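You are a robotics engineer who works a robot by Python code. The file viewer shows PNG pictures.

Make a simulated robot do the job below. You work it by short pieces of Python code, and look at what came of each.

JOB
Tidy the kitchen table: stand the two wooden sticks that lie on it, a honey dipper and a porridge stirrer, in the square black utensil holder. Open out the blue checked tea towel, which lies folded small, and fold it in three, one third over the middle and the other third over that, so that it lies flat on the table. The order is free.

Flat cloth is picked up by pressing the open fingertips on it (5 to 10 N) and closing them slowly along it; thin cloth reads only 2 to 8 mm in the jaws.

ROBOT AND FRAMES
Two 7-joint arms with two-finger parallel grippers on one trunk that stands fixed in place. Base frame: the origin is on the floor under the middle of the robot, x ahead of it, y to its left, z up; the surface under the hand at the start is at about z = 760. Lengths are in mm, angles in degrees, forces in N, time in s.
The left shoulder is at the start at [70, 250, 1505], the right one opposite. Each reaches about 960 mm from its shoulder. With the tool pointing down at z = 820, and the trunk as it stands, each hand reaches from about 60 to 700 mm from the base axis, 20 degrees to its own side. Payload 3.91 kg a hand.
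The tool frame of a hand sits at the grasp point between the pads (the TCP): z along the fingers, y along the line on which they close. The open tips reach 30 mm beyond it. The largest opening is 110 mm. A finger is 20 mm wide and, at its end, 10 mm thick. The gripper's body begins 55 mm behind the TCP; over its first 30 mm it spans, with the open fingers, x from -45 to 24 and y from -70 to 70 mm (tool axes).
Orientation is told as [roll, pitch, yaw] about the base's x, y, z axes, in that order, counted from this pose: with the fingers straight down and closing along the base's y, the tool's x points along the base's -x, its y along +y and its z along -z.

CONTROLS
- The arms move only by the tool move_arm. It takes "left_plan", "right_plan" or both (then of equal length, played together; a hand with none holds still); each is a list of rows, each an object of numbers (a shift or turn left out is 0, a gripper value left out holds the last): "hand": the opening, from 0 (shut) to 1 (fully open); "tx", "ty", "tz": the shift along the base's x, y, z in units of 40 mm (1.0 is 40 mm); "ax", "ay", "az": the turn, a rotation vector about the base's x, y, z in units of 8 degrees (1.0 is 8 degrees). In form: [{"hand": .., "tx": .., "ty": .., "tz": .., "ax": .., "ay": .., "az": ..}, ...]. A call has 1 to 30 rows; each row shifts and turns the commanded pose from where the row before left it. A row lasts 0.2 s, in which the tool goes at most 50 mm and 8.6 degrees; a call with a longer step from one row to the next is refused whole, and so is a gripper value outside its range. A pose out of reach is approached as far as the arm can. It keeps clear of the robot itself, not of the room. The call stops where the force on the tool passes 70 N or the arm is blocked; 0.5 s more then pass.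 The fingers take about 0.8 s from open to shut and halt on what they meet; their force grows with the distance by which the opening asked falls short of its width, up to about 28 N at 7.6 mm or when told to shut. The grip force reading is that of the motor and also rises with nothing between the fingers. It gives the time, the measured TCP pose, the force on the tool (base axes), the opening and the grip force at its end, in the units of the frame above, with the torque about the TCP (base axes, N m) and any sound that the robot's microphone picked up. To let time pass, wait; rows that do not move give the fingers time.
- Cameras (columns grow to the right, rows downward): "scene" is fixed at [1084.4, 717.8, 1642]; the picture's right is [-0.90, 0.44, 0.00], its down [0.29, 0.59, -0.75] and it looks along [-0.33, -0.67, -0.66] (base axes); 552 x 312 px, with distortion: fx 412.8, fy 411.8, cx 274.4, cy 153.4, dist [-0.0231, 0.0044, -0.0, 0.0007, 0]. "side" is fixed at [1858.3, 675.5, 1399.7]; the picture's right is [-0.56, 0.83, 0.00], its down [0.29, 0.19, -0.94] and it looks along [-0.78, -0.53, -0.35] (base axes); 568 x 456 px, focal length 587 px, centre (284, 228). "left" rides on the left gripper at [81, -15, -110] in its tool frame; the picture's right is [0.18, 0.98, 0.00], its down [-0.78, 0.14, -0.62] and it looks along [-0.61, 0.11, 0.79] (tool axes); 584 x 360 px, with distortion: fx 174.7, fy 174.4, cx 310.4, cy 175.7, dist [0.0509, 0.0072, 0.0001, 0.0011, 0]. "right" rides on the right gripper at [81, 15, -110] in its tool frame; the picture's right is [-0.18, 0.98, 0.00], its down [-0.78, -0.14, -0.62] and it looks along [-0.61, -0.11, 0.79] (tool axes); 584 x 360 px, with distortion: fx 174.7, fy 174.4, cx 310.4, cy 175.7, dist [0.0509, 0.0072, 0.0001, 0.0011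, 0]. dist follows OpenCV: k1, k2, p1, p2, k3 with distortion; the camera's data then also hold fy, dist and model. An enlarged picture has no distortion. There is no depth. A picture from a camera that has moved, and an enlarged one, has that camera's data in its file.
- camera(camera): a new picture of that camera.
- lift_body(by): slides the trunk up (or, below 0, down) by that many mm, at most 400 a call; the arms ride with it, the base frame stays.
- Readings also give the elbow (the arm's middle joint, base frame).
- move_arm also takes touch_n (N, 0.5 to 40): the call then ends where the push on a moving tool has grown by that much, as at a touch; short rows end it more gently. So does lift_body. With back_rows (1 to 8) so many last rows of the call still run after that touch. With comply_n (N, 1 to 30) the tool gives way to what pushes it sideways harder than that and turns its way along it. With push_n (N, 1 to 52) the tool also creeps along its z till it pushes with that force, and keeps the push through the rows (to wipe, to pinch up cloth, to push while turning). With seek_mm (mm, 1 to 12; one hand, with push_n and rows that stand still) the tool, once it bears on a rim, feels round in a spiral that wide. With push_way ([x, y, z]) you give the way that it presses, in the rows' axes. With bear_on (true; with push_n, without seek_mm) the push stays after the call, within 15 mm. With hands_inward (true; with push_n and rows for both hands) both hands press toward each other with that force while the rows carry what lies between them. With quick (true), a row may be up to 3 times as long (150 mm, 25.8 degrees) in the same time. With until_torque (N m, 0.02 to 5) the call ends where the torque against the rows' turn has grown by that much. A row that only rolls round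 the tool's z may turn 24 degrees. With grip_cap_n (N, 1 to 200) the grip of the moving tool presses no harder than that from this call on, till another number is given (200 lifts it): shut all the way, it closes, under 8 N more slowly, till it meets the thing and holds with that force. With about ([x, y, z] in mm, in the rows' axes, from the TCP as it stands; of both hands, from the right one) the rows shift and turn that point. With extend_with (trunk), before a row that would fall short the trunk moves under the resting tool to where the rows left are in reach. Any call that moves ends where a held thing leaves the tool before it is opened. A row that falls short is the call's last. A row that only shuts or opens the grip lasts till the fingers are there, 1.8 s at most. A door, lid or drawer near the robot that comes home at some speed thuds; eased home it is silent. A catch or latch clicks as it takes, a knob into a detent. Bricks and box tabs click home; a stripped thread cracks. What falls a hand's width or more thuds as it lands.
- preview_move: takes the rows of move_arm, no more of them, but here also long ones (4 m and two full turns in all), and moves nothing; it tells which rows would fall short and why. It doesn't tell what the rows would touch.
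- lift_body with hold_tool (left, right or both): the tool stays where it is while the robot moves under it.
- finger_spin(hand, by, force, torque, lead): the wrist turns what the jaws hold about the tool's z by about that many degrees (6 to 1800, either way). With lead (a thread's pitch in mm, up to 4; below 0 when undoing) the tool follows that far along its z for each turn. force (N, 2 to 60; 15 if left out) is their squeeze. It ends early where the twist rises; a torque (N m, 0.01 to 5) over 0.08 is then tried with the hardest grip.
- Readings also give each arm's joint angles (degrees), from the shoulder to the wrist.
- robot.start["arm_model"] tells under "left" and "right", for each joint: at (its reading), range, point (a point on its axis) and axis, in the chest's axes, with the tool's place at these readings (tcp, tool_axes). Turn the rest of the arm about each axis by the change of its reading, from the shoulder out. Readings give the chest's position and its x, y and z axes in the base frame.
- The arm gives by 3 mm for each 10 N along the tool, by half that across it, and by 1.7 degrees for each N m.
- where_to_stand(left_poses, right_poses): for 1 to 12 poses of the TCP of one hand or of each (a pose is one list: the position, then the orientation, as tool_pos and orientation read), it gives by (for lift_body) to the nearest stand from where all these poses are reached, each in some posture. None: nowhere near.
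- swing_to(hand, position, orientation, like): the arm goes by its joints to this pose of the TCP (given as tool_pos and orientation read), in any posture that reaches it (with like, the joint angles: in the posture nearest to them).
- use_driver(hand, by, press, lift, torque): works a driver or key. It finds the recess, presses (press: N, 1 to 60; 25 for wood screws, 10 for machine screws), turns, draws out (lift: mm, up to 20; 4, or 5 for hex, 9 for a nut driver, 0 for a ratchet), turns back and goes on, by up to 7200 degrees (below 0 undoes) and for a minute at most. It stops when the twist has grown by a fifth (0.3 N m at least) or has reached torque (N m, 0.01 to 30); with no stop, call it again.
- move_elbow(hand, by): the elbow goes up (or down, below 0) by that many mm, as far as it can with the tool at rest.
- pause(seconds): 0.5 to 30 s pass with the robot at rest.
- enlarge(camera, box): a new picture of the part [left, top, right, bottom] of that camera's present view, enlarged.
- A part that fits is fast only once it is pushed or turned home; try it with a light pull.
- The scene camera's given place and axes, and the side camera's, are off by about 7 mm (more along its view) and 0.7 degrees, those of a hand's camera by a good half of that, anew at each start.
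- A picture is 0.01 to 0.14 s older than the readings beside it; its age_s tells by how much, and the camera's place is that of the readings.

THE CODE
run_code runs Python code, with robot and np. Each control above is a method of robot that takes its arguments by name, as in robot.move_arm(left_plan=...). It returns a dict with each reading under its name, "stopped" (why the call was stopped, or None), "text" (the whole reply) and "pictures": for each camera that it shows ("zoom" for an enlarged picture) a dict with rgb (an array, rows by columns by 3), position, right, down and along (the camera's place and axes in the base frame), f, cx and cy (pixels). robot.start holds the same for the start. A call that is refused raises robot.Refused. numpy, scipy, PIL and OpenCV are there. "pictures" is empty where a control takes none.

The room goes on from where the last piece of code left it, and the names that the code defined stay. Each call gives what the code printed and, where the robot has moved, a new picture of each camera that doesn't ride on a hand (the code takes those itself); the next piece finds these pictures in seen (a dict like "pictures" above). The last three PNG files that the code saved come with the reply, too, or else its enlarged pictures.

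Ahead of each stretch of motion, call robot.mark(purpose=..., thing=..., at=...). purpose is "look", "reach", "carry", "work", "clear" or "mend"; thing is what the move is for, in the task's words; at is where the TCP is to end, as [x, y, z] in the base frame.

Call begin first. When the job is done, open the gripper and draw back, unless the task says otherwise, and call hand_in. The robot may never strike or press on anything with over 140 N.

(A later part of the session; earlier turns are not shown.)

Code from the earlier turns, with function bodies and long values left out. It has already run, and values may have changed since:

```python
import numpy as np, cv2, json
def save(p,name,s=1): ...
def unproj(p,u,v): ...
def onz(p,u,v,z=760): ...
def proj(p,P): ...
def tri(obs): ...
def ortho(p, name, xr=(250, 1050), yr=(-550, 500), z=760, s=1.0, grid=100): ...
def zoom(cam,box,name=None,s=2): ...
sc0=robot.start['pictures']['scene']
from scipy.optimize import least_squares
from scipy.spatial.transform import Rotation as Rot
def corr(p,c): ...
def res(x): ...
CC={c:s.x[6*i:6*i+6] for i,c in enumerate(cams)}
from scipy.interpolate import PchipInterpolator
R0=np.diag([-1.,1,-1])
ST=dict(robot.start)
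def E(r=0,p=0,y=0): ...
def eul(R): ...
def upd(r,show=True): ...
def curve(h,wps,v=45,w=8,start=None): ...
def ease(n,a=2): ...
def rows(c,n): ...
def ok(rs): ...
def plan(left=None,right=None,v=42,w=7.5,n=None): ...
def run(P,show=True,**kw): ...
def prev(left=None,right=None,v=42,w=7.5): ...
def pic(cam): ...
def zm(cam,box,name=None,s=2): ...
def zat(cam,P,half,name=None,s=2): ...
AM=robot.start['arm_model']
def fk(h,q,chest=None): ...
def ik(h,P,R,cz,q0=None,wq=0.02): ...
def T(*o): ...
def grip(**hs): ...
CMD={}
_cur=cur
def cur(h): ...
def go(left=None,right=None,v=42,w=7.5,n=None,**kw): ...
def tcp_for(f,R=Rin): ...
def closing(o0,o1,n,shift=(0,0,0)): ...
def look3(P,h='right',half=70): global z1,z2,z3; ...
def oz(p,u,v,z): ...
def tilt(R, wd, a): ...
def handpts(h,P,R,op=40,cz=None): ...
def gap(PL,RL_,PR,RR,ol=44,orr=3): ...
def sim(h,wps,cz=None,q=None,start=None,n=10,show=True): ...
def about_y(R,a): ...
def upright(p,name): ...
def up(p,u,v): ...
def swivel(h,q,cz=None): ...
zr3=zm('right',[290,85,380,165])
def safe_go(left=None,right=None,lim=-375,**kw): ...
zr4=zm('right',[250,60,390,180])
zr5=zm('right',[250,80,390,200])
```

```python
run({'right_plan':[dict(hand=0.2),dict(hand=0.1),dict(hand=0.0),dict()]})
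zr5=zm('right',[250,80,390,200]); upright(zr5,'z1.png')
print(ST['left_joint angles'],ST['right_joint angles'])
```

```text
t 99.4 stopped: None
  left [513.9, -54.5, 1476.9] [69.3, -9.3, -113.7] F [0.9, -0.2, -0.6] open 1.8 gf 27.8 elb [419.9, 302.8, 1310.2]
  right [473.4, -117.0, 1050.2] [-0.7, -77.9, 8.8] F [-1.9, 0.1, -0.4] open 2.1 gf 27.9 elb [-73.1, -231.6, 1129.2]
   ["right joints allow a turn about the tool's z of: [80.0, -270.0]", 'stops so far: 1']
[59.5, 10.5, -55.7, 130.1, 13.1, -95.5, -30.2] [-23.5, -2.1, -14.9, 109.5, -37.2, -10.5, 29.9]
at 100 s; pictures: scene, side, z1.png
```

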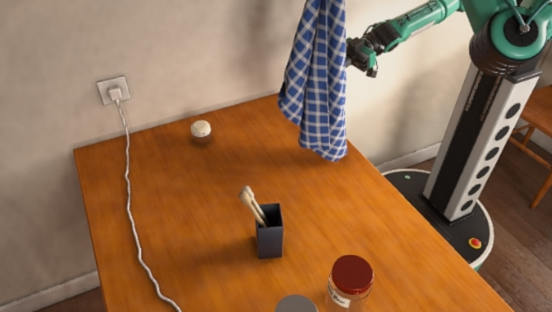

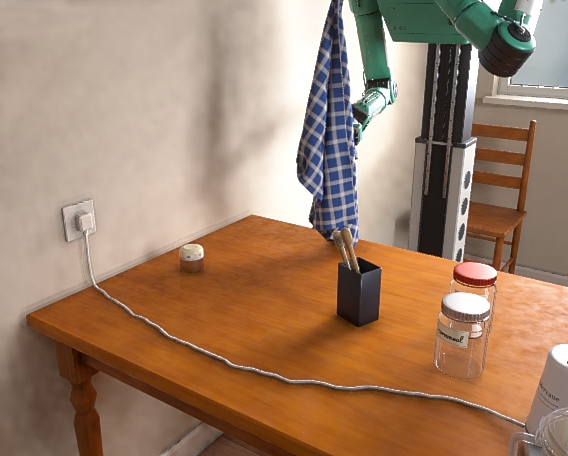

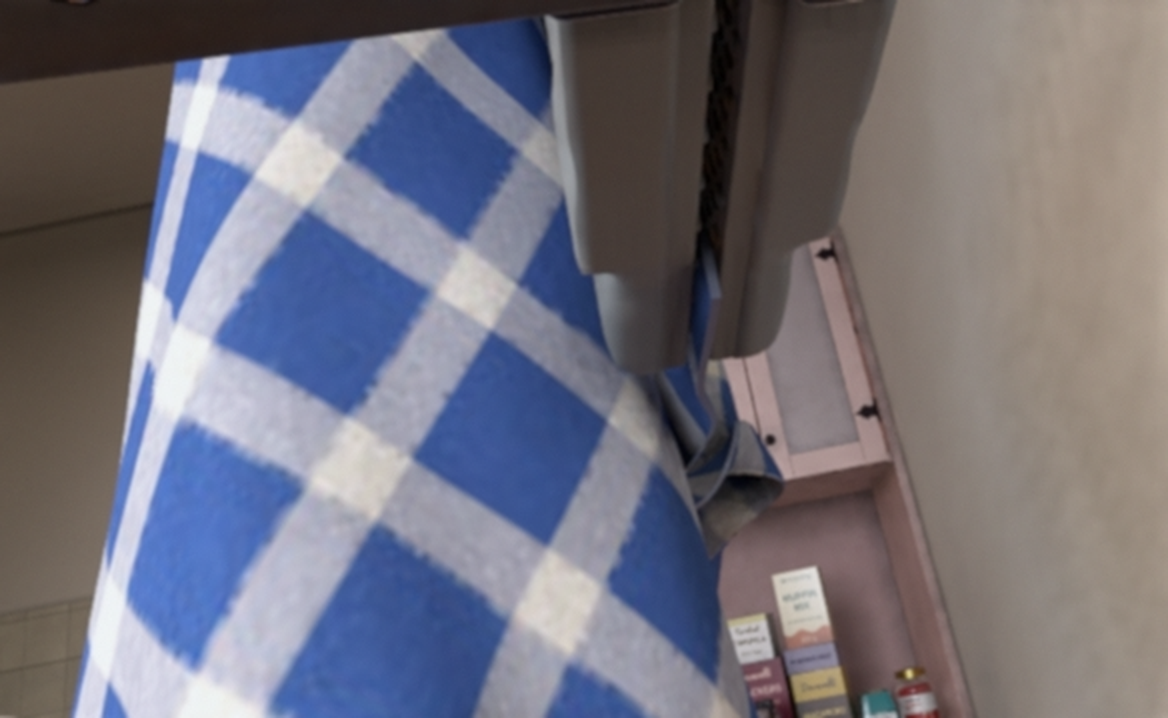

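```python
def curve2(W,v=40,w=7):
    L=[cur('left')[:2]]+[(np.array(x[0],float),x[1]) for x in W]; Rr=[cur('right')[:2]]+[(np.array(x[2],float),x[3]) for x in W]
    s=[0]
    for i in range(1,len(L)):
        s.append(s[-1]+max(max(np.linalg.norm(A[i][0]-A[i-1][0])/v,np.degrees((A[i][1]*A[i-1][1].inv()).magnitude())/w) for A in(L,Rr))+1e-3)
    out={}
    for h,A in(('left',L),('right',Rr)):
        fp=PchipInterpolator(s,np.array([a[0] for a in A])); fr=PchipInterpolator(s,np.array([(a[1]*A[0][1].inv()).as_rotvec() for a in A]))
        out[h]=dict(S=s[-1],f=(lambda t,fp=fp,fr=fr,R_=A[0][1]:(fp(t),Rot.from_rotvec(fr(t))*R_,None)))
    return out
def plan2(W,v=40,w=7):
    cs=curve2(W,v,w); n=int(np.ceil(cs['left']['S']))+(2 if cs['left']['S']>2 else 0)
    while True:
        P={h+'_plan':rows(c,n) for h,c in cs.items()}
        if all(ok(x) for x in P.values()): return P,cs
        n+=1
TIP=lambda p,R:p+R.apply([0,0,-30])
def check2(W,n=10,cz=None,show=True):
    cs=curve2(W); q={h:np.array(ST[h+'_joint angles'],float) for h in cs}; m=0; err=0
    for t in np.linspace(0,cs['left']['S'],n+1)[1:]:
        o={}
        for h in cs:
            p,R,_=cs[h]['f'](t); q[h],e,el=ik(h,p,R,cz or ST['chest position'][2],q[h]); o[h]=(TIP(p,R),el); err=max(err,e)
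        m=min(m,o['right'][1][1])
        if show: print(o['left'][0].round(),o['right'][0].round(),'span',round(np.linalg.norm(o['left'][0]-o['right'][0])),'elbR',o['right'][1],'qL',q['left'].astype(int),'qR',q['right'].astype(int))
    pv=robot.preview_move(**{h+'_plan':rows(c,30) for h,c in cs.items()})['text']
    print('min elbow y',m,'ik err',err,'|',pv); return m>-372 and err<2 and pv.startswith('every row')
def go2(W,v=40,w=7,**kw):
    P,cs=plan2(W,v,w); r=run(P,**kw)
    for h,c in cs.items():
        if r['stopped']: CMD.pop(h,None)
        else: CMD[h]=c['f'](c['S'])[:2]
    return r
def RLp(a): return about_y(E(0,0,-90),a)
def RRp(a): return about_y(E(0,0,90),a)
def tips(tl,Rl,tr,Rr): return (np.array(tl,float)-Rl.apply([0,0,-30]),Rl,np.array(tr,float)-Rr.apply([0,0,-30]),Rr)
def sl(a,b,t): return Rot.from_rotvec((b*a.inv()).as_rotvec()*t)*a
Rl0,Rr0=cur('left')[1],cur('right')[1]
W=[tips([560,20,1465],sl(Rl0,RLp(-68),.3),[530,-165,1115],sl(Rr0,RRp(-68),.28)),
   tips([600,140,1460],sl(Rl0,RLp(-68),.65),[585,-185,1240],sl(Rr0,RRp(-68),.62)),
   tips([660,245,1450],RLp(-68),[660,-165,1450],RRp(-68))]
check2(W)
```

```text
[ 546.  -35. 1466.] [ 511. -137. 1068.] span 412 elbR [ -51. -288. 1124.] qL [ 59  14 -54 131  14 -96 -31] qR [-20   6 -18 114 -34 -19  26]
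[ 554.   -2. 1465.] [ 522. -157. 1096.] span 402 elbR [ -24. -341. 1125.] qL [ 58  18 -52 133  15 -97 -32] qR [-17  14 -21 118 -31 -28  20]
[ 564.   34. 1465.] [ 535. -168. 1127.] span 394 elbR [  11. -382. 1131.] qL [ 58  22 -50 134  16 -97 -33] qR [-12  21 -24 122 -26 -37  13]
[ 576.   73. 1463.] [ 552. -177. 1164.] span 391 elbR [  55. -415. 1140.] qL [ 57  27 -47 134  18 -96 -34] qR [ -5  26 -27 125 -21 -46   5]
[ 589.  112. 1462.] [ 570. -183. 1205.] span 392 elbR [ 104. -439. 1153.] qL [ 56  32 -44 134  19 -94 -35] qR [  3  30 -29 128 -15 -55  -4]
[ 602.  146. 1460.] [ 588. -185. 1248.] span 393 elbR [ 155. -451. 1169.] qL [ 54  35 -42 133  20 -92 -36] qR [ 11  32 -31 130 -10 -64 -12]
[ 616.  175. 1458.] [ 606. -184. 1294.] span 394 elbR [ 207. -455. 1189.] qL [ 53  38 -40 132  21 -90 -37] qR [ 21  32 -33 130  -4 -72 -21]
[ 630.  201. 1455.] [ 624. -181. 1343.] span 398 elbR [ 259. -451. 1215.] qL [ 52  41 -39 130  21 -88 -38] qR [ 30  32 -35 130   1 -80 -29]
[ 645.  225. 1453.] [ 642. -174. 1395.] span 404 elbR [ 310. -442. 1249.] qL [ 52  43 -38 128  21 -85 -39] qR [ 41  30 -36 128   6 -87 -37]
[ 660.  245. 1450.] [ 660. -165. 1450.] span 410 elbR [ 357. -427. 1289.] qL [ 51  44 -38 126  21 -83 -40] qR [ 51  28 -38 124  10 -93 -45]
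min elbow y -455.0 ik err 0 | every row is in reach
at 100 s; pictures: scene, side
```

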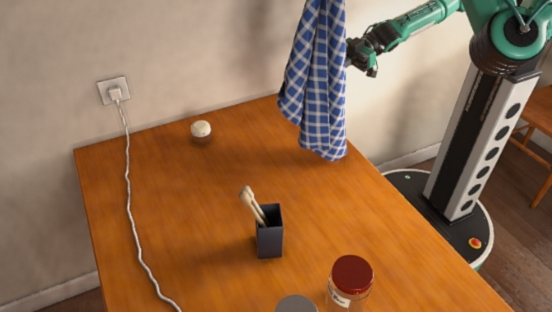

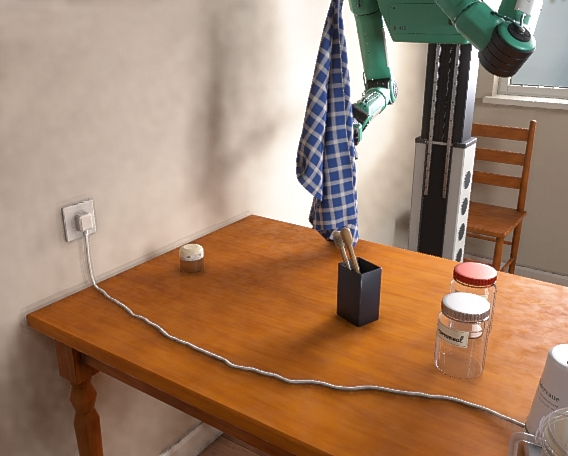

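```python
def RRq(pitch,roll): return about_y(E(0,0,roll),pitch)
for yaws,pitches,ys in[((0,20,90),(-60,-60,-68),(-150,-175,-165)),((0,0,60),(-55,-55,-68),(-150,-175,-165)),((-10,0,90),(-60,-65,-68),(-150,-175,-165))]:
    W=[tips([560,20,1465],sl(Rl0,RLp(-68),.3),[560,ys[0],1120],RRq(pitches[0],yaws[0])),
       tips([600,140,1460],sl(Rl0,RLp(-68),.65),[610,ys[1],1260],RRq(pitches[1],yaws[1])),
       tips([660,245,1450],RLp(-68),[660,ys[2],1450],RRq(pitches[2],yaws[2]))]
    print(yaws); check2(W,n=8)
```

```text
(0, 20, 90)
[ 554.   -3. 1465.] [ 547. -142. 1097.] span 394 elbR [   7. -240. 1108.] qL [ 59  18 -52 133  15 -97 -32] qR [-12   0 -17 119 -21 -48  19]
[ 574.   67. 1464.] [ 582. -162. 1171.] span 372 elbR [  80. -257. 1104.] qL [ 57  26 -48 134  18 -96 -33] qR [ -1   2 -16 123 -15 -64  12]
[ 597.  133. 1460.] [ 607. -175. 1250.] span 373 elbR [ 163. -290. 1117.] qL [ 55  34 -43 134  20 -92 -35] qR [ 11   7 -17 126  -9 -78   0]
[ 614.  169. 1458.] [ 623. -175. 1305.] span 376 elbR [ 223. -311. 1139.] qL [ 54  38 -41 132  21 -90 -36] qR [ 20  10 -20 127  -6 -86  -9]
[ 629.  199. 1456.] [ 637. -175. 1355.] span 387 elbR [ 275. -333. 1171.] qL [ 53  41 -40 131  21 -88 -37] qR [ 29  13 -22 126  -2 -92 -18]
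[ 642.  223. 1454.] [ 649. -173. 1398.] span 401 elbR [ 315. -355. 1206.] qL [ 52  43 -39 129  22 -86 -38] qR [ 37  17 -25 125   1 -95 -28]
[ 653.  239. 1452.] [ 657. -170. 1431.] span 410 elbR [ 341. -379. 1240.] qL [ 52  44 -38 127  21 -84 -39] qR [ 43  20 -29 124   5 -95 -39]
[ 660.  245. 1450.] [ 660. -165. 1450.] span 410 elbR [ 354. -403. 1267.] qL [ 52  44 -38 126  21 -83 -40] qR [ 47  24 -33 124   7 -94 -50]
min elbow y -403.0 ik err 0 | every row is in reach
(0, 0, 60)
[ 549.  -20. 1466.] [ 537. -136. 1081.] span 402 elbR [-1.00e+00 -2.45e+02  1.11e+03] qL [ 59  16 -53 132  14 -96 -31] qR [-13   0 -18 118 -21 -47  19]
[ 565.   36. 1465.] [ 568. -154. 1137.] span 379 elbR [  65. -240. 1104.] qL [ 58  22 -50 134  16 -97 -32] qR [ -4  -1 -16 122 -15 -65  14]
[ 587.  107. 1462.] [ 597. -171. 1217.] span 370 elbR [ 137. -237. 1109.] qL [ 56  31 -45 134  19 -94 -34] qR [  7  -1 -13 125 -11 -78  10]
[ 606.  154. 1459.] [ 616. -175. 1281.] span 374 elbR [ 200. -231. 1126.] qL [ 54  37 -42 133  21 -91 -36] qR [ 16  -2 -12 126  -9 -88   8]
[ 623.  189. 1457.] [ 632. -175. 1334.] span 384 elbR [ 252. -241. 1148.] qL [ 53  40 -40 131  21 -88 -37] qR [ 24  -1 -13 125  -8 -94   3]
[ 637.  218. 1454.] [ 646. -174. 1382.] span 398 elbR [ 295. -265. 1173.] qL [ 52  43 -39 129  22 -86 -38] qR [ 31   3 -16 124  -6 -97  -5]
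[ 650.  238. 1452.] [ 656. -171. 1422.] span 410 elbR [ 326. -303. 1201.] qL [ 52  44 -38 127  22 -84 -39] qR [ 37   9 -20 124  -3 -97 -17]
[ 660.  245. 1450.] [ 660. -165. 1450.] span 410 elbR [ 344. -346. 1229.] qL [ 52  45 -38 126  21 -83 -39] qR [ 42  15 -25 124   2 -95 -31]
min elbow y -346.0 ik err 0 | every row is in reach
(-10, 0, 90)
[ 554.   -4. 1465.] [ 547. -142. 1096.] span 394 elbR [   2. -220. 1110.] qL [ 59  18 -52 133  15 -97 -32] qR [-13  -4 -15 119 -20 -47  24]
[ 578.   79. 1463.] [ 586. -165. 1184.] span 370 elbR [  77. -229. 1104.] qL [ 57  27 -47 134  18 -95 -34] qR [ -2  -2 -13 124 -15 -62  18]
[ 603.  146. 1460.] [ 613. -175. 1270.] span 373 elbR [ 150. -252. 1112.] qL [ 54  36 -42 133  20 -92 -36] qR [  9   1 -14 127 -11 -72  11]
[ 620.  179. 1457.] [ 628. -175. 1326.] span 378 elbR [ 207. -277. 1129.] qL [ 53  39 -40 132  21 -89 -37] qR [ 17   5 -16 128  -9 -78   3]
[ 636.  207. 1455.] [ 642. -174. 1375.] span 389 elbR [ 260. -308. 1157.] qL [ 52  41 -39 129  21 -87 -38] qR [ 26   9 -19 127  -5 -84  -7]
[ 648.  227. 1453.] [ 652. -172. 1415.] span 401 elbR [ 304. -341. 1193.] qL [ 52  43 -38 128  21 -85 -39] qR [ 34  14 -22 126   0 -88 -19]
[ 657.  240. 1451.] [ 658. -169. 1441.] span 410 elbR [ 335. -375. 1232.] qL [ 52  44 -38 126  21 -84 -40] qR [ 42  20 -27 125   4 -92 -33]
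[ 660.  245. 1450.] [ 660. -165. 1450.] span 410 elbR [ 354. -408. 1272.] qL [ 52  44 -38 126  21 -83 -40] qR [ 48  25 -34 124   8 -94 -48]
min elbow y -408.0 ik err 0 | every row is in reach
at 100 s; pictures: scene, side
```

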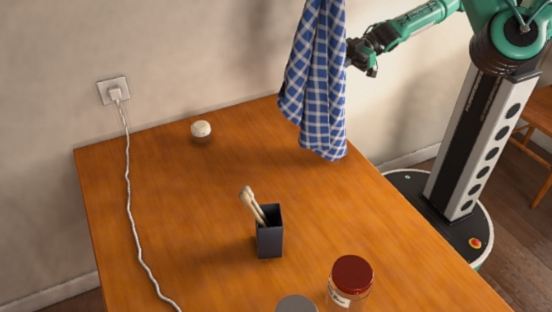

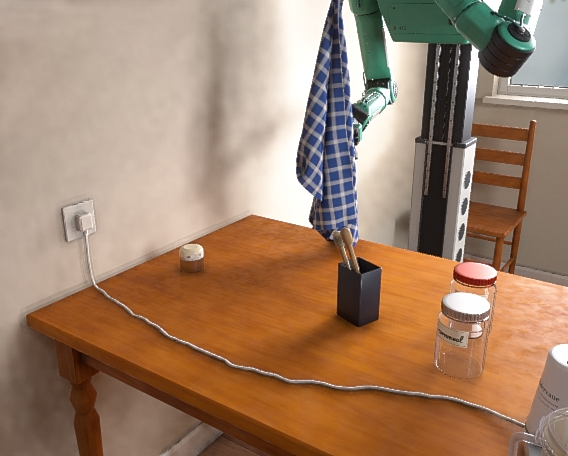

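```python
robot.mark(purpose='work',thing='tea towel, open out',at=[610,-165,1460])
W=[tips([560,20,1465],sl(Rl0,RLp(-68),.3),[555,-150,1120],RRq(-55,0)),
   tips([595,140,1462],sl(Rl0,RLp(-68),.65),[600,-172,1260],RRq(-58,0))]
if check2(W,n=6,show=False): go2(W,v=36)
W=[tips([640,248,1455],RLp(-68),[640,-167,1455],RRq(-68,45))]
if check2(W,n=5): go2(W,v=32)
z3=zm('side',[200,0,520,290],'z3.png'); save(pic('right'),'r.png',2); save(pic('left'),'l.png',2)
```

```text
min elbow y -255.0 ik err 0 | every row is in reach
t 103.1 stopped: None
  left [566.2, 144.2, 1474.9] [67.9, -3.4, -98.0] F [0.4, -0.7, -0.6] open 1.8 gf 28.2 elb [356.9, 466.3, 1327.4]
  right [574.7, -172.4, 1275.7] [0.2, -57.9, -0.2] F [0.4, -0.5, 0.2] open 2.1 gf 28.1 elb [161.4, -262.3, 1116.5]
   ["left joints allow a turn about the tool's z of: [210.0, -140.0]", "right joints allow a turn about the tool's z of: [30.0, -300.0]", 'stops so far: 1']
[ 604.  162. 1461.] [ 608. -171. 1299.] span 370 elbR [ 202. -278. 1128.] qL [ 54  37 -41 134  21 -91 -36] qR [ 17   5 -18 129  -9 -86   8]
[ 613.  183. 1459.] [ 616. -170. 1338.] span 374 elbR [ 240. -295. 1145.] qL [ 53  40 -40 133  21 -90 -37] qR [ 22   8 -20 129  -8 -90   2]
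[ 622.  205. 1458.] [ 624. -169. 1377.] span 383 elbR [ 276. -311. 1167.] qL [ 52  42 -39 132  22 -88 -38] qR [ 29  10 -21 129  -5 -93  -4]
[ 631.  226. 1456.] [ 632. -168. 1416.] span 397 elbR [ 310. -326. 1194.] qL [ 52  44 -38 130  22 -87 -38] qR [ 35  12 -23 129  -3 -96 -11]
[ 640.  248. 1455.] [ 640. -167. 1455.] span 415 elbR [ 339. -338. 1223.] qL [ 51  46 -37 129  22 -85 -39] qR [ 41  14 -24 127   1 -97 -17]
min elbow y -338.0 ik err 0 | every row is in reach
t 106.1 stopped: None
  left [609.8, 246.5, 1468.0] [67.9, -0.2, -90.2] F [0.2, -0.8, -0.7] open 1.8 gf 27.9 elb [302.6, 532.3, 1338.6]
  right [614.0, -166.3, 1466.2] [-60.4, -41.3, 69.6] F [-0.2, 0.6, -0.8] open 2.1 gf 28.1 elb [342.6, -338.9, 1223.0]
   ["left joints allow a turn about the tool's z of: [190.0, -180.0]", "right joints allow a turn about the tool's z of: [70.0, -250.0]", 'stops so far: 1']
at 107 s; pictures: scene, side, z3.png, r.png, l.png
```

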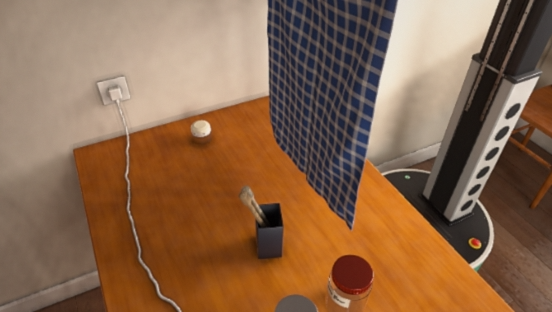

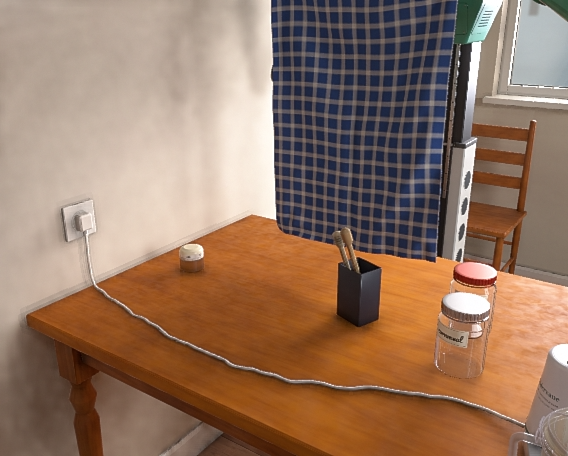

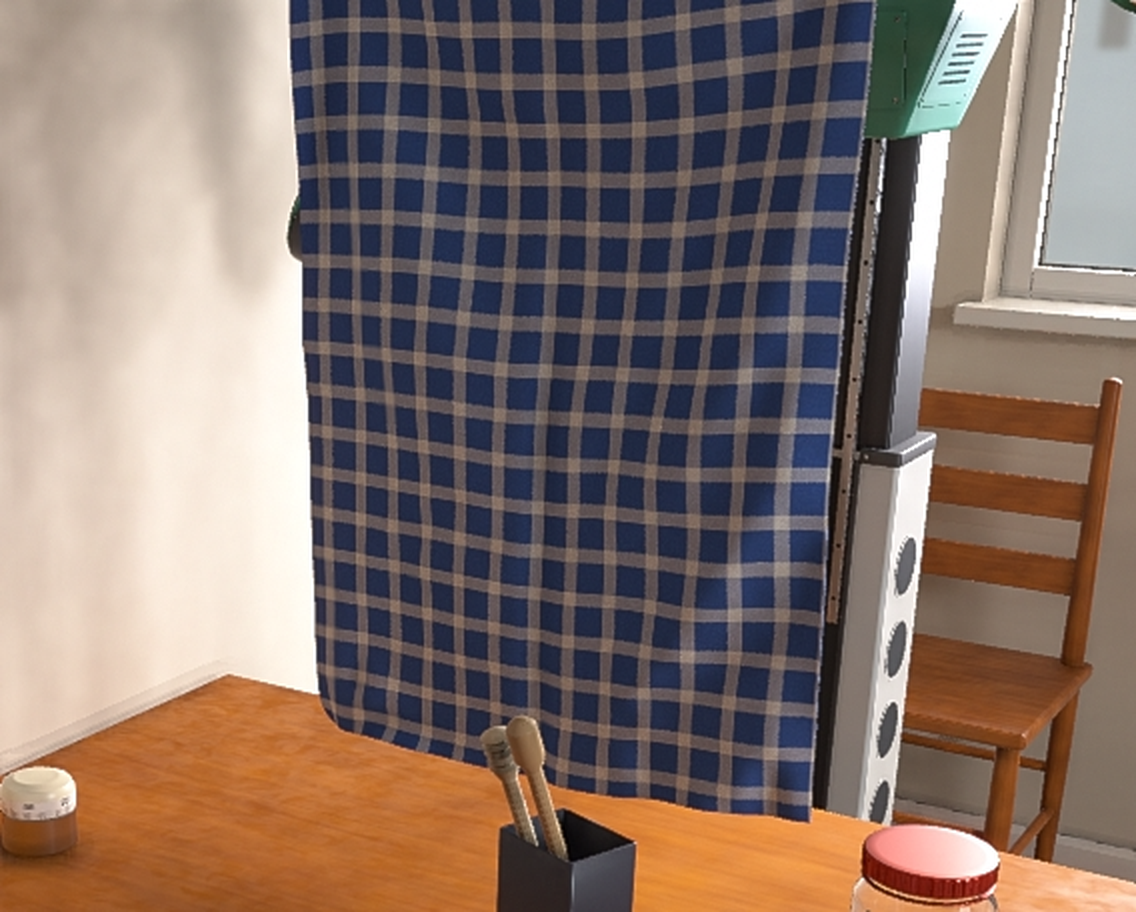

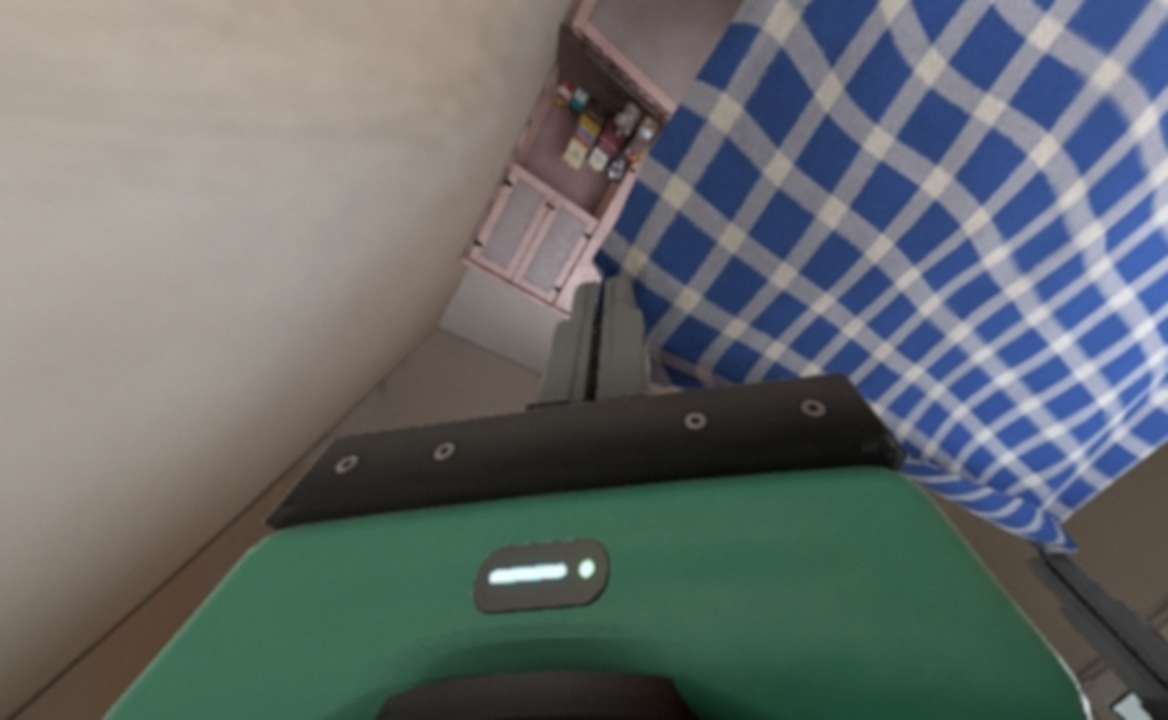

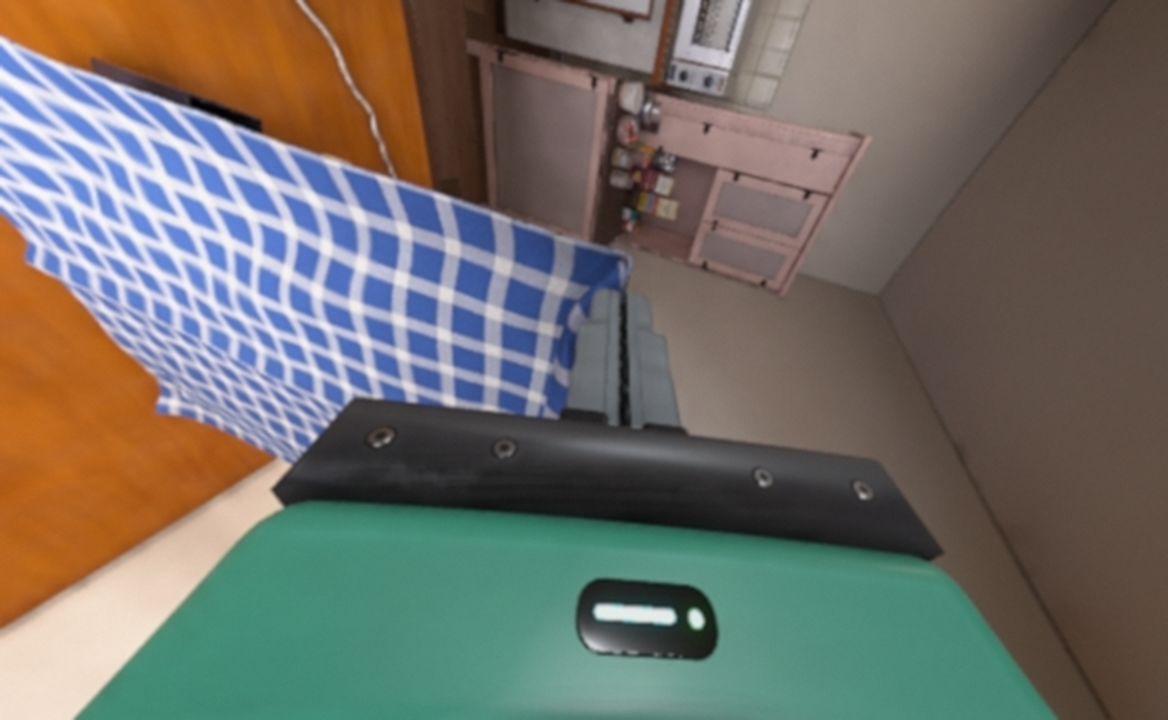

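```python
import time; time.sleep(3)
z3=zm('side',[250,130,470,290],'z3.png'); z2=zm('scene',[250,110,410,240],'z2.png')
z1=zm('side',[440,245,520,345],'z1.png')
```

```text
at 109 s; pictures: z3.png, z2.png, z1.png
```

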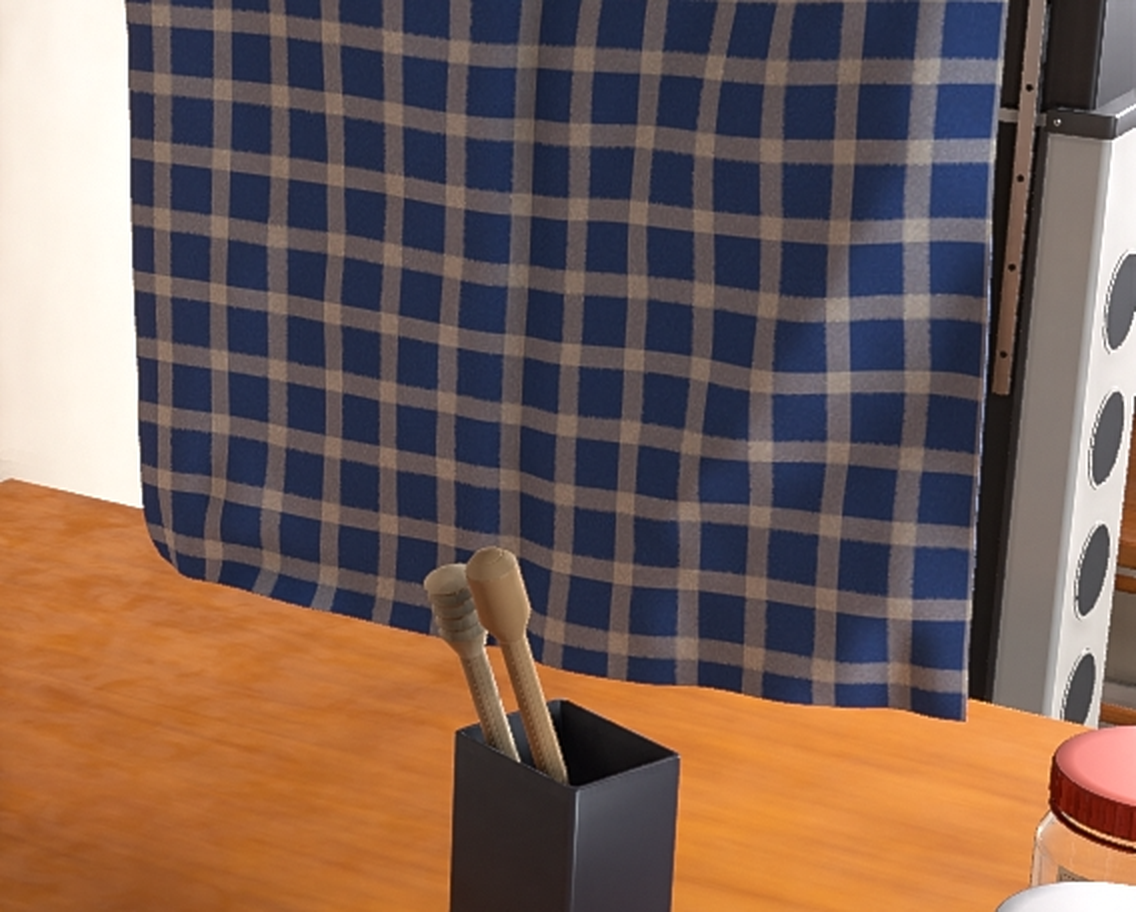

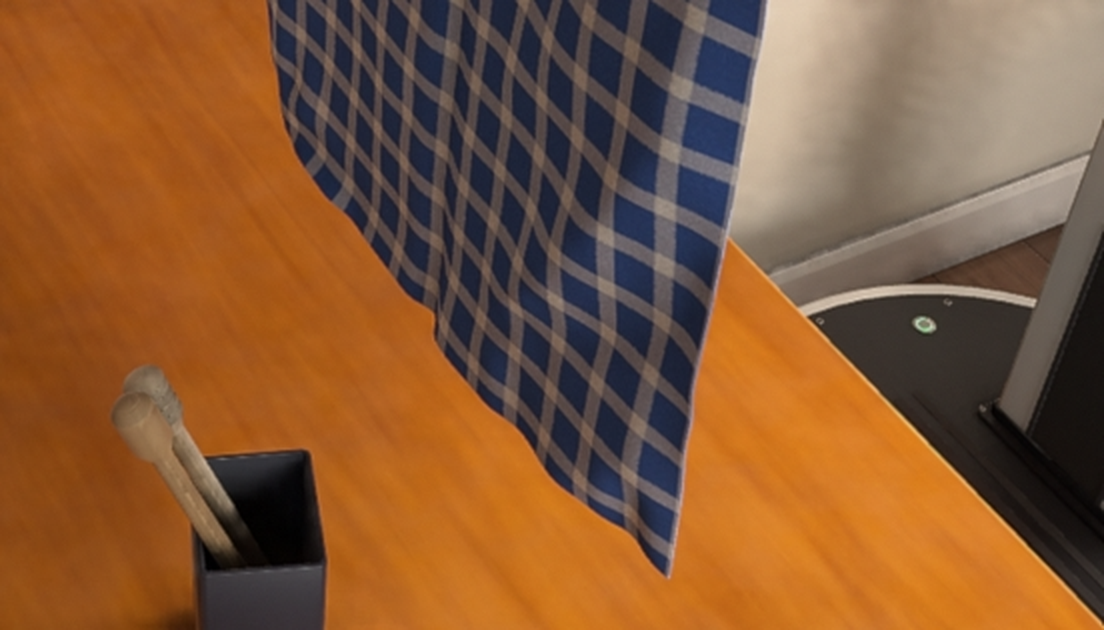

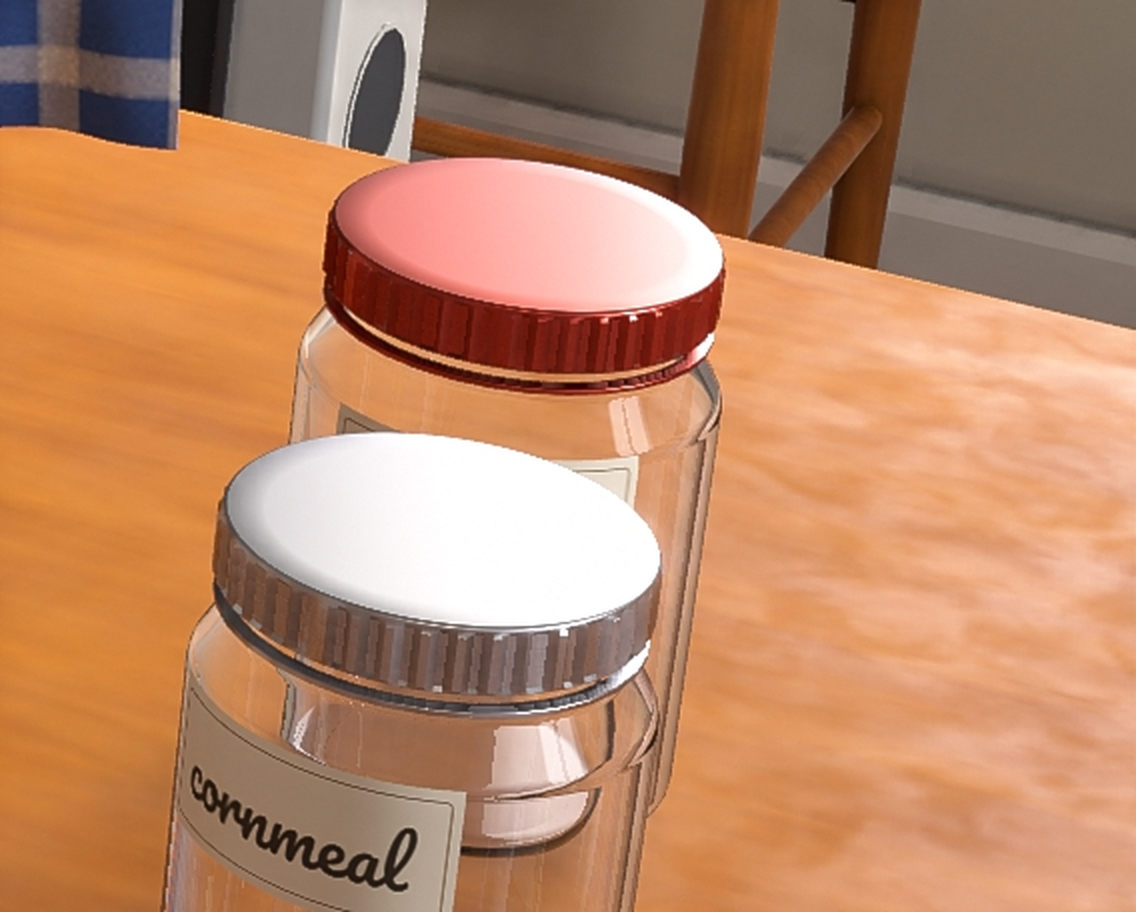

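```python
print('left corner',T((z3,965,721),(z2,670,578)))
print('cross L',T((z3,898,676),(z2,630,478)))
print('right curl',T((z3,180,575),(z2,296,152)))
zj=zm('scene',[310,240,400,311],'z2.png'); 
S0=corr(sc0,CC['scene'])
print('jar top',tri([(z1,527/2,235/2),(S0,352,272.5)]))
X=tri([(z1,527/2,235/2),(S0,352,272.5)])[0]
print('jar radius',(720-295)/2/2*np.linalg.norm(X-z1['position'])/z1['f'])
for h in('left','right'): print(h,TIP(*_cur(h)[:2]).round())
zr=zm('right',[290,100,584,330],'z1.png')
```

```text
left corner (array([643.98083319, 268.94055102, 856.97445924]), [array([0.4, 0.3]), array([-0.3, -0.4])])
cross L (array([635.8620645 , 226.140667  , 871.31227845]), [array([-7.2, -5.5]), array([3.9, 7.1])])
right curl (array([ 649.54504672, -139.06429211,  833.34442068]), [array([7.3, 7.1]), array([-4.1, -7.1])])
jar top (array([733.94463061, 381.0699332 , 896.32023202]), [array([-0.1, -0.1]), array([0., 0.])])
jar radius 50.084956424387016
left [ 638.  246. 1457.]
right [ 642. -166. 1455.]
at 109 s; pictures: z2.png, z1.png
```

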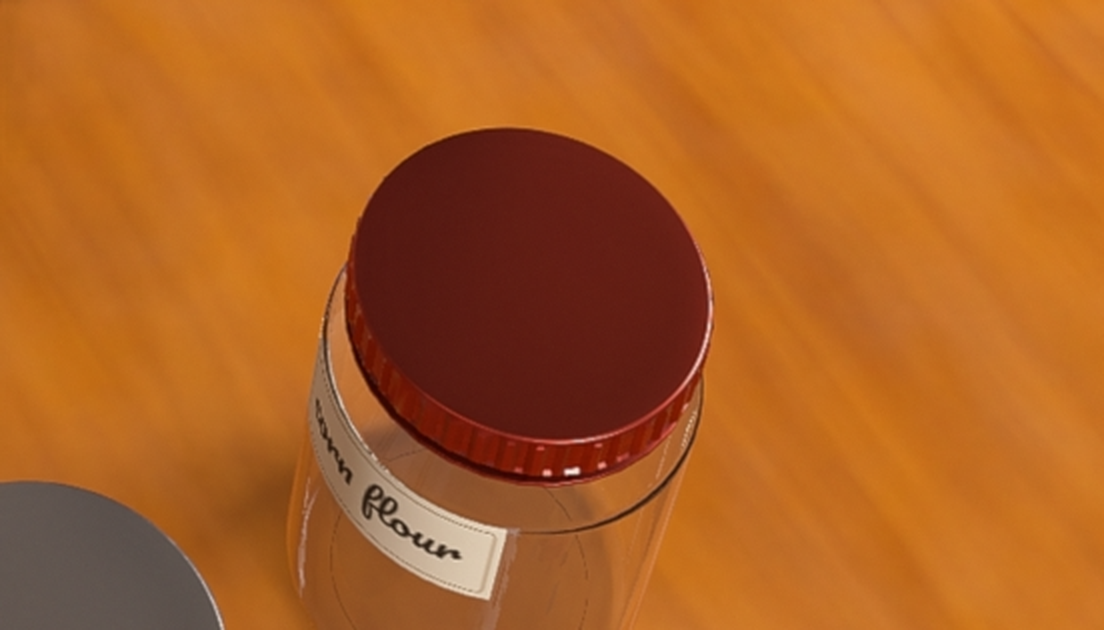

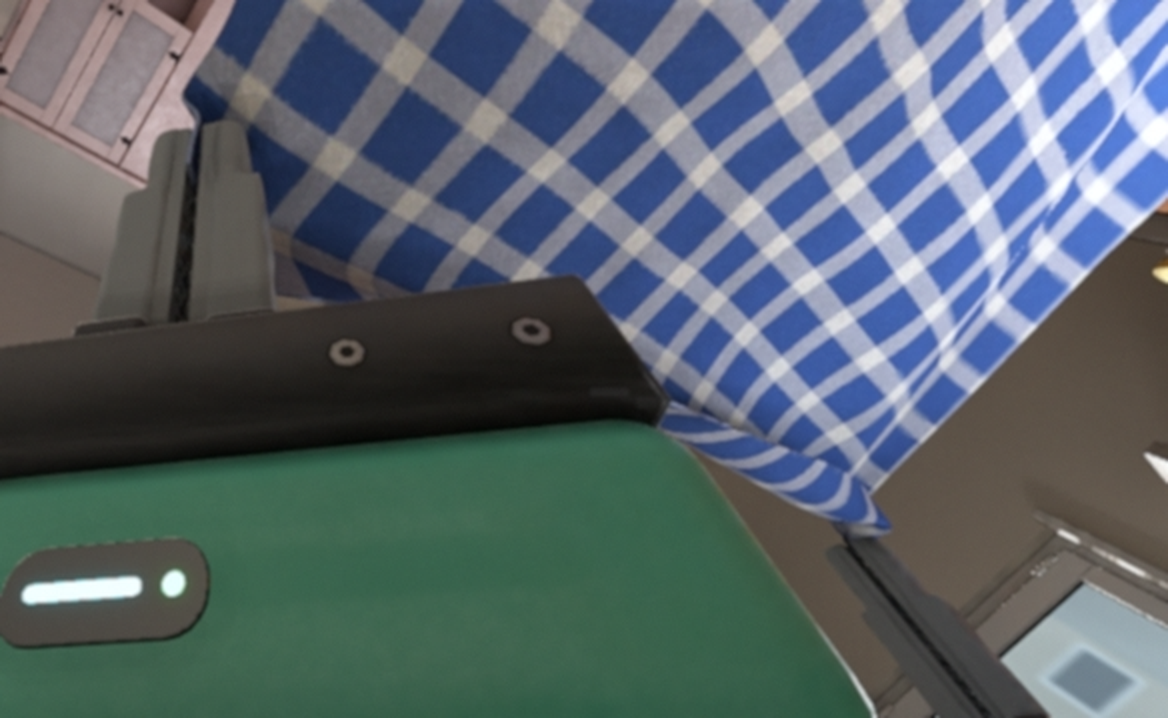

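```python
YL,YR=246,-172
def cat(xf,s_tip,t,a):
    s=s_tip-t; return xf-t-a*np.arcsinh(s/a), 761+np.sqrt(s*s+a*a)-a
def lay(xf,t,a,pitch,roll,xfR=None):
    xl,zl=cat(xf,600,t,a); xr,zr=cat(xfR or xf,628,t,a)
    return tips([xl,YL,zl],RLp(pitch),[xr,YR,zr],RRq(pitch,roll))
W1=[tips([720,YL,1425],RLp(-68),[735,YR,1445],RRq(-68,50)),tips([752,YL,1375],RLp(-68),[785,YR,1403],RRq(-68,55))]
W2=[lay(757,25,8,-66,55,785),lay(757,110,18,-60,60,765)]
W3=[lay(755,220,35,-45,70),lay(755,320,60,-25,85),lay(755,362,140,-10,90)]
check2(W1+W2+W3,n=16)
```

```text
[ 691.  246. 1443.] [ 699. -171. 1451.] span 417 elbR [ 352. -340. 1236.] qL [ 52  43 -39 120  20 -80 -41] qR [ 44  14 -24 118   2 -90 -20]
[ 730.  246. 1415.] [ 750. -172. 1439.] span 419 elbR [ 362. -342. 1248.] qL [ 51  41 -41 113  18 -74 -42] qR [ 46  15 -25 108   3 -82 -23]
[ 751.  246. 1371.] [ 784. -172. 1399.] span 420 elbR [ 357. -347. 1244.] qL [ 48  40 -42 109  14 -68 -41] qR [ 45  15 -27 102   3 -74 -25]
[ 707.  246. 1338.] [ 736. -172. 1366.] span 420 elbR [ 322. -359. 1214.] qL [ 42  43 -42 116  11 -69 -38] qR [ 38  17 -27 110   1 -78 -23]
[ 664.  246. 1306.] [ 687. -172. 1334.] span 420 elbR [ 285. -372. 1190.] qL [ 36  45 -42 122   9 -71 -35] qR [ 32  19 -28 118  -1 -80 -22]
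[ 625.  246. 1274.] [ 640. -172. 1302.] span 419 elbR [ 247. -386. 1173.] qL [ 30  48 -42 127   6 -72 -32] qR [ 25  21 -29 124  -3 -82 -21]
[ 585.  246. 1242.] [ 594. -172. 1270.] span 419 elbR [ 207. -400. 1160.] qL [ 25  50 -43 131   3 -72 -29] qR [ 19  24 -31 130  -5 -83 -21]
[ 544.  246. 1207.] [ 548. -172. 1235.] span 419 elbR [ 167. -416. 1154.] qL [ 19  52 -45 134   0 -73 -26] qR [ 13  26 -33 134  -7 -84 -20]
[ 501.  246. 1172.] [ 502. -172. 1200.] span 419 elbR [ 129. -431. 1153.] qL [ 14  54 -46 136  -2 -73 -23] qR [  7  29 -35 137  -9 -85 -20]
[ 458.  246. 1135.] [ 457. -172. 1163.] span 419 elbR [  93. -446. 1157.] qL [  8  56 -49 138  -4 -73 -21] qR [  1  31 -38 139 -10 -85 -20]
[ 415.  246. 1097.] [ 412. -172. 1125.] span 419 elbR [  61. -459. 1164.] qL [  4  57 -51 138  -6 -73 -19] qR [ -4  34 -41 140 -12 -85 -20]
[ 372.  246. 1057.] [ 369. -172. 1085.] span 419 elbR [  40. -474. 1175.] qL [  0  57 -53 137  -5 -73 -17] qR [ -8  36 -44 139 -11 -85 -22]
[ 330.  246. 1016.] [ 325. -172. 1044.] span 419 elbR [  23. -484. 1184.] qL [ -3  57 -56 135  -3 -72 -17] qR [-11  38 -47 138  -9 -85 -24]
[289. 246. 976.] [ 282. -172. 1003.] span 419 elbR [   8. -491. 1192.] qL [ -6  56 -58 132  -1 -71 -17] qR [-14  39 -49 135  -7 -83 -25]
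[249. 246. 936.] [ 240. -172.  962.] span 419 elbR [  -7. -494. 1197.] qL [ -8  55 -60 128   1 -69 -17] qR [-16  40 -51 131  -5 -81 -26]
[211. 246. 897.] [ 197. -172.  922.] span 419 elbR [ -17. -492. 1198.] qL [ -9  54 -62 123   5 -67 -18] qR [-18  40 -53 126  -2 -79 -27]
min elbow y -494.0 ik err 0 | every row is in reach
at 109 s; pictures: scene, side
```

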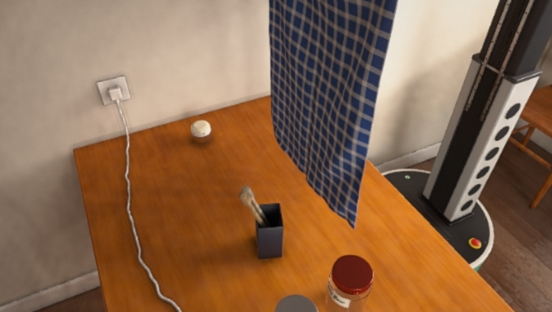

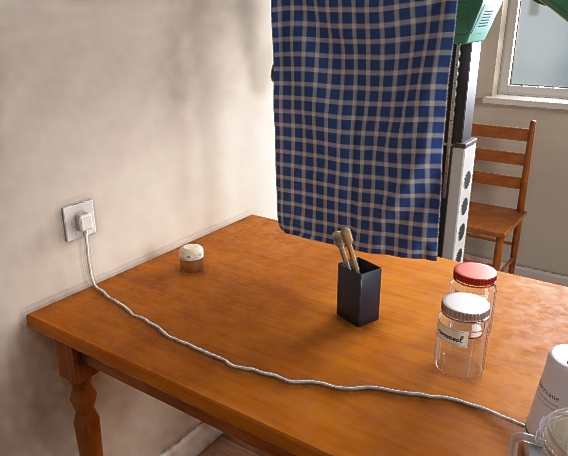

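```python
def ik_el(h,P,R,cz,ey,q0=None):
    m=AM[h]; lo,hi=np.array(m['range']).T; q0=np.array(ST[h+'_joint angles'] if q0 is None else q0,float); Rt=R.as_matrix()@R0
    def f(q):
        p,Rq,pts=fk(h,q,[3.2,.4,cz]); return np.r_[p-P,np.degrees(Rot.from_matrix(Rq@Rt.T).as_rotvec())*3,0.2*(pts[3][1]-ey)]
    s=least_squares(f,np.clip(q0,lo+3.1,hi-3.1),bounds=(lo+3,hi-3)); return s.x.round(0),round(float(np.linalg.norm(s.fun[:6])),1),fk(h,s.x,[3.2,.4,cz])[2][3].round(0)
p,R,_=cur('right'); keep=list(ST['right_joint angles'])
for ey in(-260,-200,-150):
    q,e,el=ik_el('right',p,R,1505,ey); print('start',q,e,el)
    ST['right_joint angles']=list(q)
    W1=[tips([720,YL,1425],RLp(-68),[735,YR,1445],RRq(-68,50)),tips([752,YL,1375],RLp(-66),[785,YR,1403],RRq(-66,55))]
    W2=[lay(757,25,8,-64,55,785),lay(757,110,18,-55,58,765)]
    W3=[lay(755,220,35,-42,62),lay(755,320,60,-25,68),lay(755,362,140,-12,72)]
    check2(W1+W2+W3,n=8)
    ST['right_joint angles']=keep
```

```text
start [ 37.   2. -16. 128.  -6. -97. -31.] 0.0 [ 324. -260. 1197.]
[ 731.  246. 1415.] [ 751. -172. 1439.] span 419 elbR [ 353. -275. 1223.] qL [ 52  41 -41 113  18 -74 -42] qR [ 42   4 -15 108  -3 -83 -35]
[ 706.  246. 1337.] [ 735. -172. 1366.] span 420 elbR [ 313. -288. 1189.] qL [ 44  43 -43 116  14 -71 -38] qR [ 35   6 -17 110  -3 -80 -36]
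[ 624.  246. 1273.] [ 639. -172. 1301.] span 419 elbR [ 234. -305. 1144.] qL [ 34  48 -44 126  11 -74 -32] qR [ 22   9 -19 124  -5 -86 -36]
[ 542.  246. 1206.] [ 545. -172. 1234.] span 419 elbR [ 144. -324. 1119.] qL [ 24  53 -47 134   8 -76 -27] qR [  8  12 -22 134  -7 -89 -35]
[ 456.  246. 1133.] [ 455. -172. 1161.] span 419 elbR [  43. -350. 1118.] qL [ 13  57 -51 138   2 -75 -21] qR [ -7  16 -25 139 -10 -87 -33]
[ 371.  246. 1056.] [ 368. -172. 1084.] span 419 elbR [ -42. -377. 1142.] qL [  3  58 -56 137  -2 -74 -16] qR [-20  20 -28 139 -12 -83 -31]
[288. 246. 975.] [ 282. -172. 1003.] span 419 elbR [ -96. -399. 1172.] qL [ -3  57 -61 132  -2 -71 -15] qR [-29  23 -31 135 -11 -80 -30]
[211. 246. 897.] [ 197. -172.  922.] span 419 elbR [-125. -411. 1194.] qL [ -7  54 -65 123   2 -66 -15] qR [-35  25 -33 126  -9 -75 -30]
min elbow y -411.0 ik err 0 | every row is in reach
start [ 34.  -7. -11. 128. -11. -95. -40.] 0.0 [ 311. -200. 1190.]
[ 731.  246. 1415.] [ 751. -172. 1439.] span 419 elbR [ 345. -224. 1216.] qL [ 52  41 -41 113  18 -74 -42] qR [ 41  -3  -9 108  -7 -82 -44]
[ 706.  246. 1337.] [ 735. -172. 1366.] span 420 elbR [ 303. -236. 1180.] qL [ 44  43 -43 116  14 -71 -38] qR [ 33  -1 -11 110  -7 -79 -45]
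[ 624.  246. 1273.] [ 639. -172. 1301.] span 419 elbR [ 219. -248. 1134.] qL [ 34  48 -44 126  11 -74 -32] qR [ 19   0 -13 124  -8 -85 -45]
[ 542.  246. 1206.] [ 545. -172. 1234.] span 419 elbR [ 123. -263. 1108.] qL [ 24  53 -47 134   8 -76 -27] qR [  5   3 -16 134 -10 -87 -45]
[ 456.  246. 1133.] [ 455. -172. 1161.] span 419 elbR [  15. -286. 1110.] qL [ 13  57 -51 138   2 -75 -21] qR [-11   6 -19 139 -13 -85 -44]
[ 371.  246. 1056.] [ 368. -172. 1084.] span 419 elbR [ -78. -311. 1138.] qL [  3  58 -56 137  -2 -74 -16] qR [-25  10 -22 139 -14 -80 -43]
[288. 246. 975.] [ 282. -172. 1003.] span 419 elbR [-137. -334. 1172.] qL [ -3  57 -61 132  -2 -71 -15] qR [-35  13 -23 135 -13 -77 -42]
[211. 246. 897.] [ 197. -172.  922.] span 419 elbR [-169. -348. 1198.] qL [ -7  54 -65 123   2 -66 -15] qR [-41  15 -24 126 -11 -73 -42]
min elbow y -348.0 ik err 0 | every row is in reach
start [ 33. -14.  -7. 128. -15. -93. -48.] 0.0 [ 300. -150. 1193.]
[ 731.  246. 1415.] [ 751. -172. 1439.] span 419 elbR [ 338. -181. 1216.] qL [ 52  41 -41 113  18 -74 -42] qR [ 40 -10  -4 108 -11 -81 -50]
[ 706.  246. 1337.] [ 735. -172. 1366.] span 420 elbR [ 296. -192. 1180.] qL [ 44  43 -43 116  14 -71 -38] qR [ 32  -8  -6 110 -10 -78 -52]
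[ 624.  246. 1273.] [ 639. -172. 1301.] span 419 elbR [ 209. -197. 1133.] qL [ 34  48 -44 126  11 -74 -32] qR [ 18  -7  -9 124 -11 -83 -53]
[ 542.  246. 1206.] [ 545. -172. 1234.] span 419 elbR [ 110. -210. 1108.] qL [ 24  53 -47 134   8 -76 -27] qR [  3  -5 -12 134 -13 -86 -54]
[ 456.  246. 1133.] [ 455. -172. 1161.] span 419 elbR [  -3. -229. 1111.] qL [ 13  57 -51 138   2 -75 -21] qR [-13  -2 -15 139 -14 -82 -53]
[ 371.  246. 1056.] [ 368. -172. 1084.] span 419 elbR [ -99. -254. 1141.] qL [  3  58 -56 137  -2 -74 -16] qR [-28   2 -17 139 -15 -78 -52]
[288. 246. 975.] [ 282. -172. 1003.] span 419 elbR [-159. -278. 1177.] qL [ -3  57 -61 132  -2 -71 -15] qR [-38   5 -18 135 -14 -75 -52]
[211. 246. 897.] [ 197. -172.  922.] span 419 elbR [-192. -294. 1204.] qL [ -7  54 -65 123   2 -66 -15] qR [-44   7 -18 126 -12 -71 -52]
min elbow y -294.0 ik err 0 | every row is in reach
at 109 s; pictures: scene, side
```

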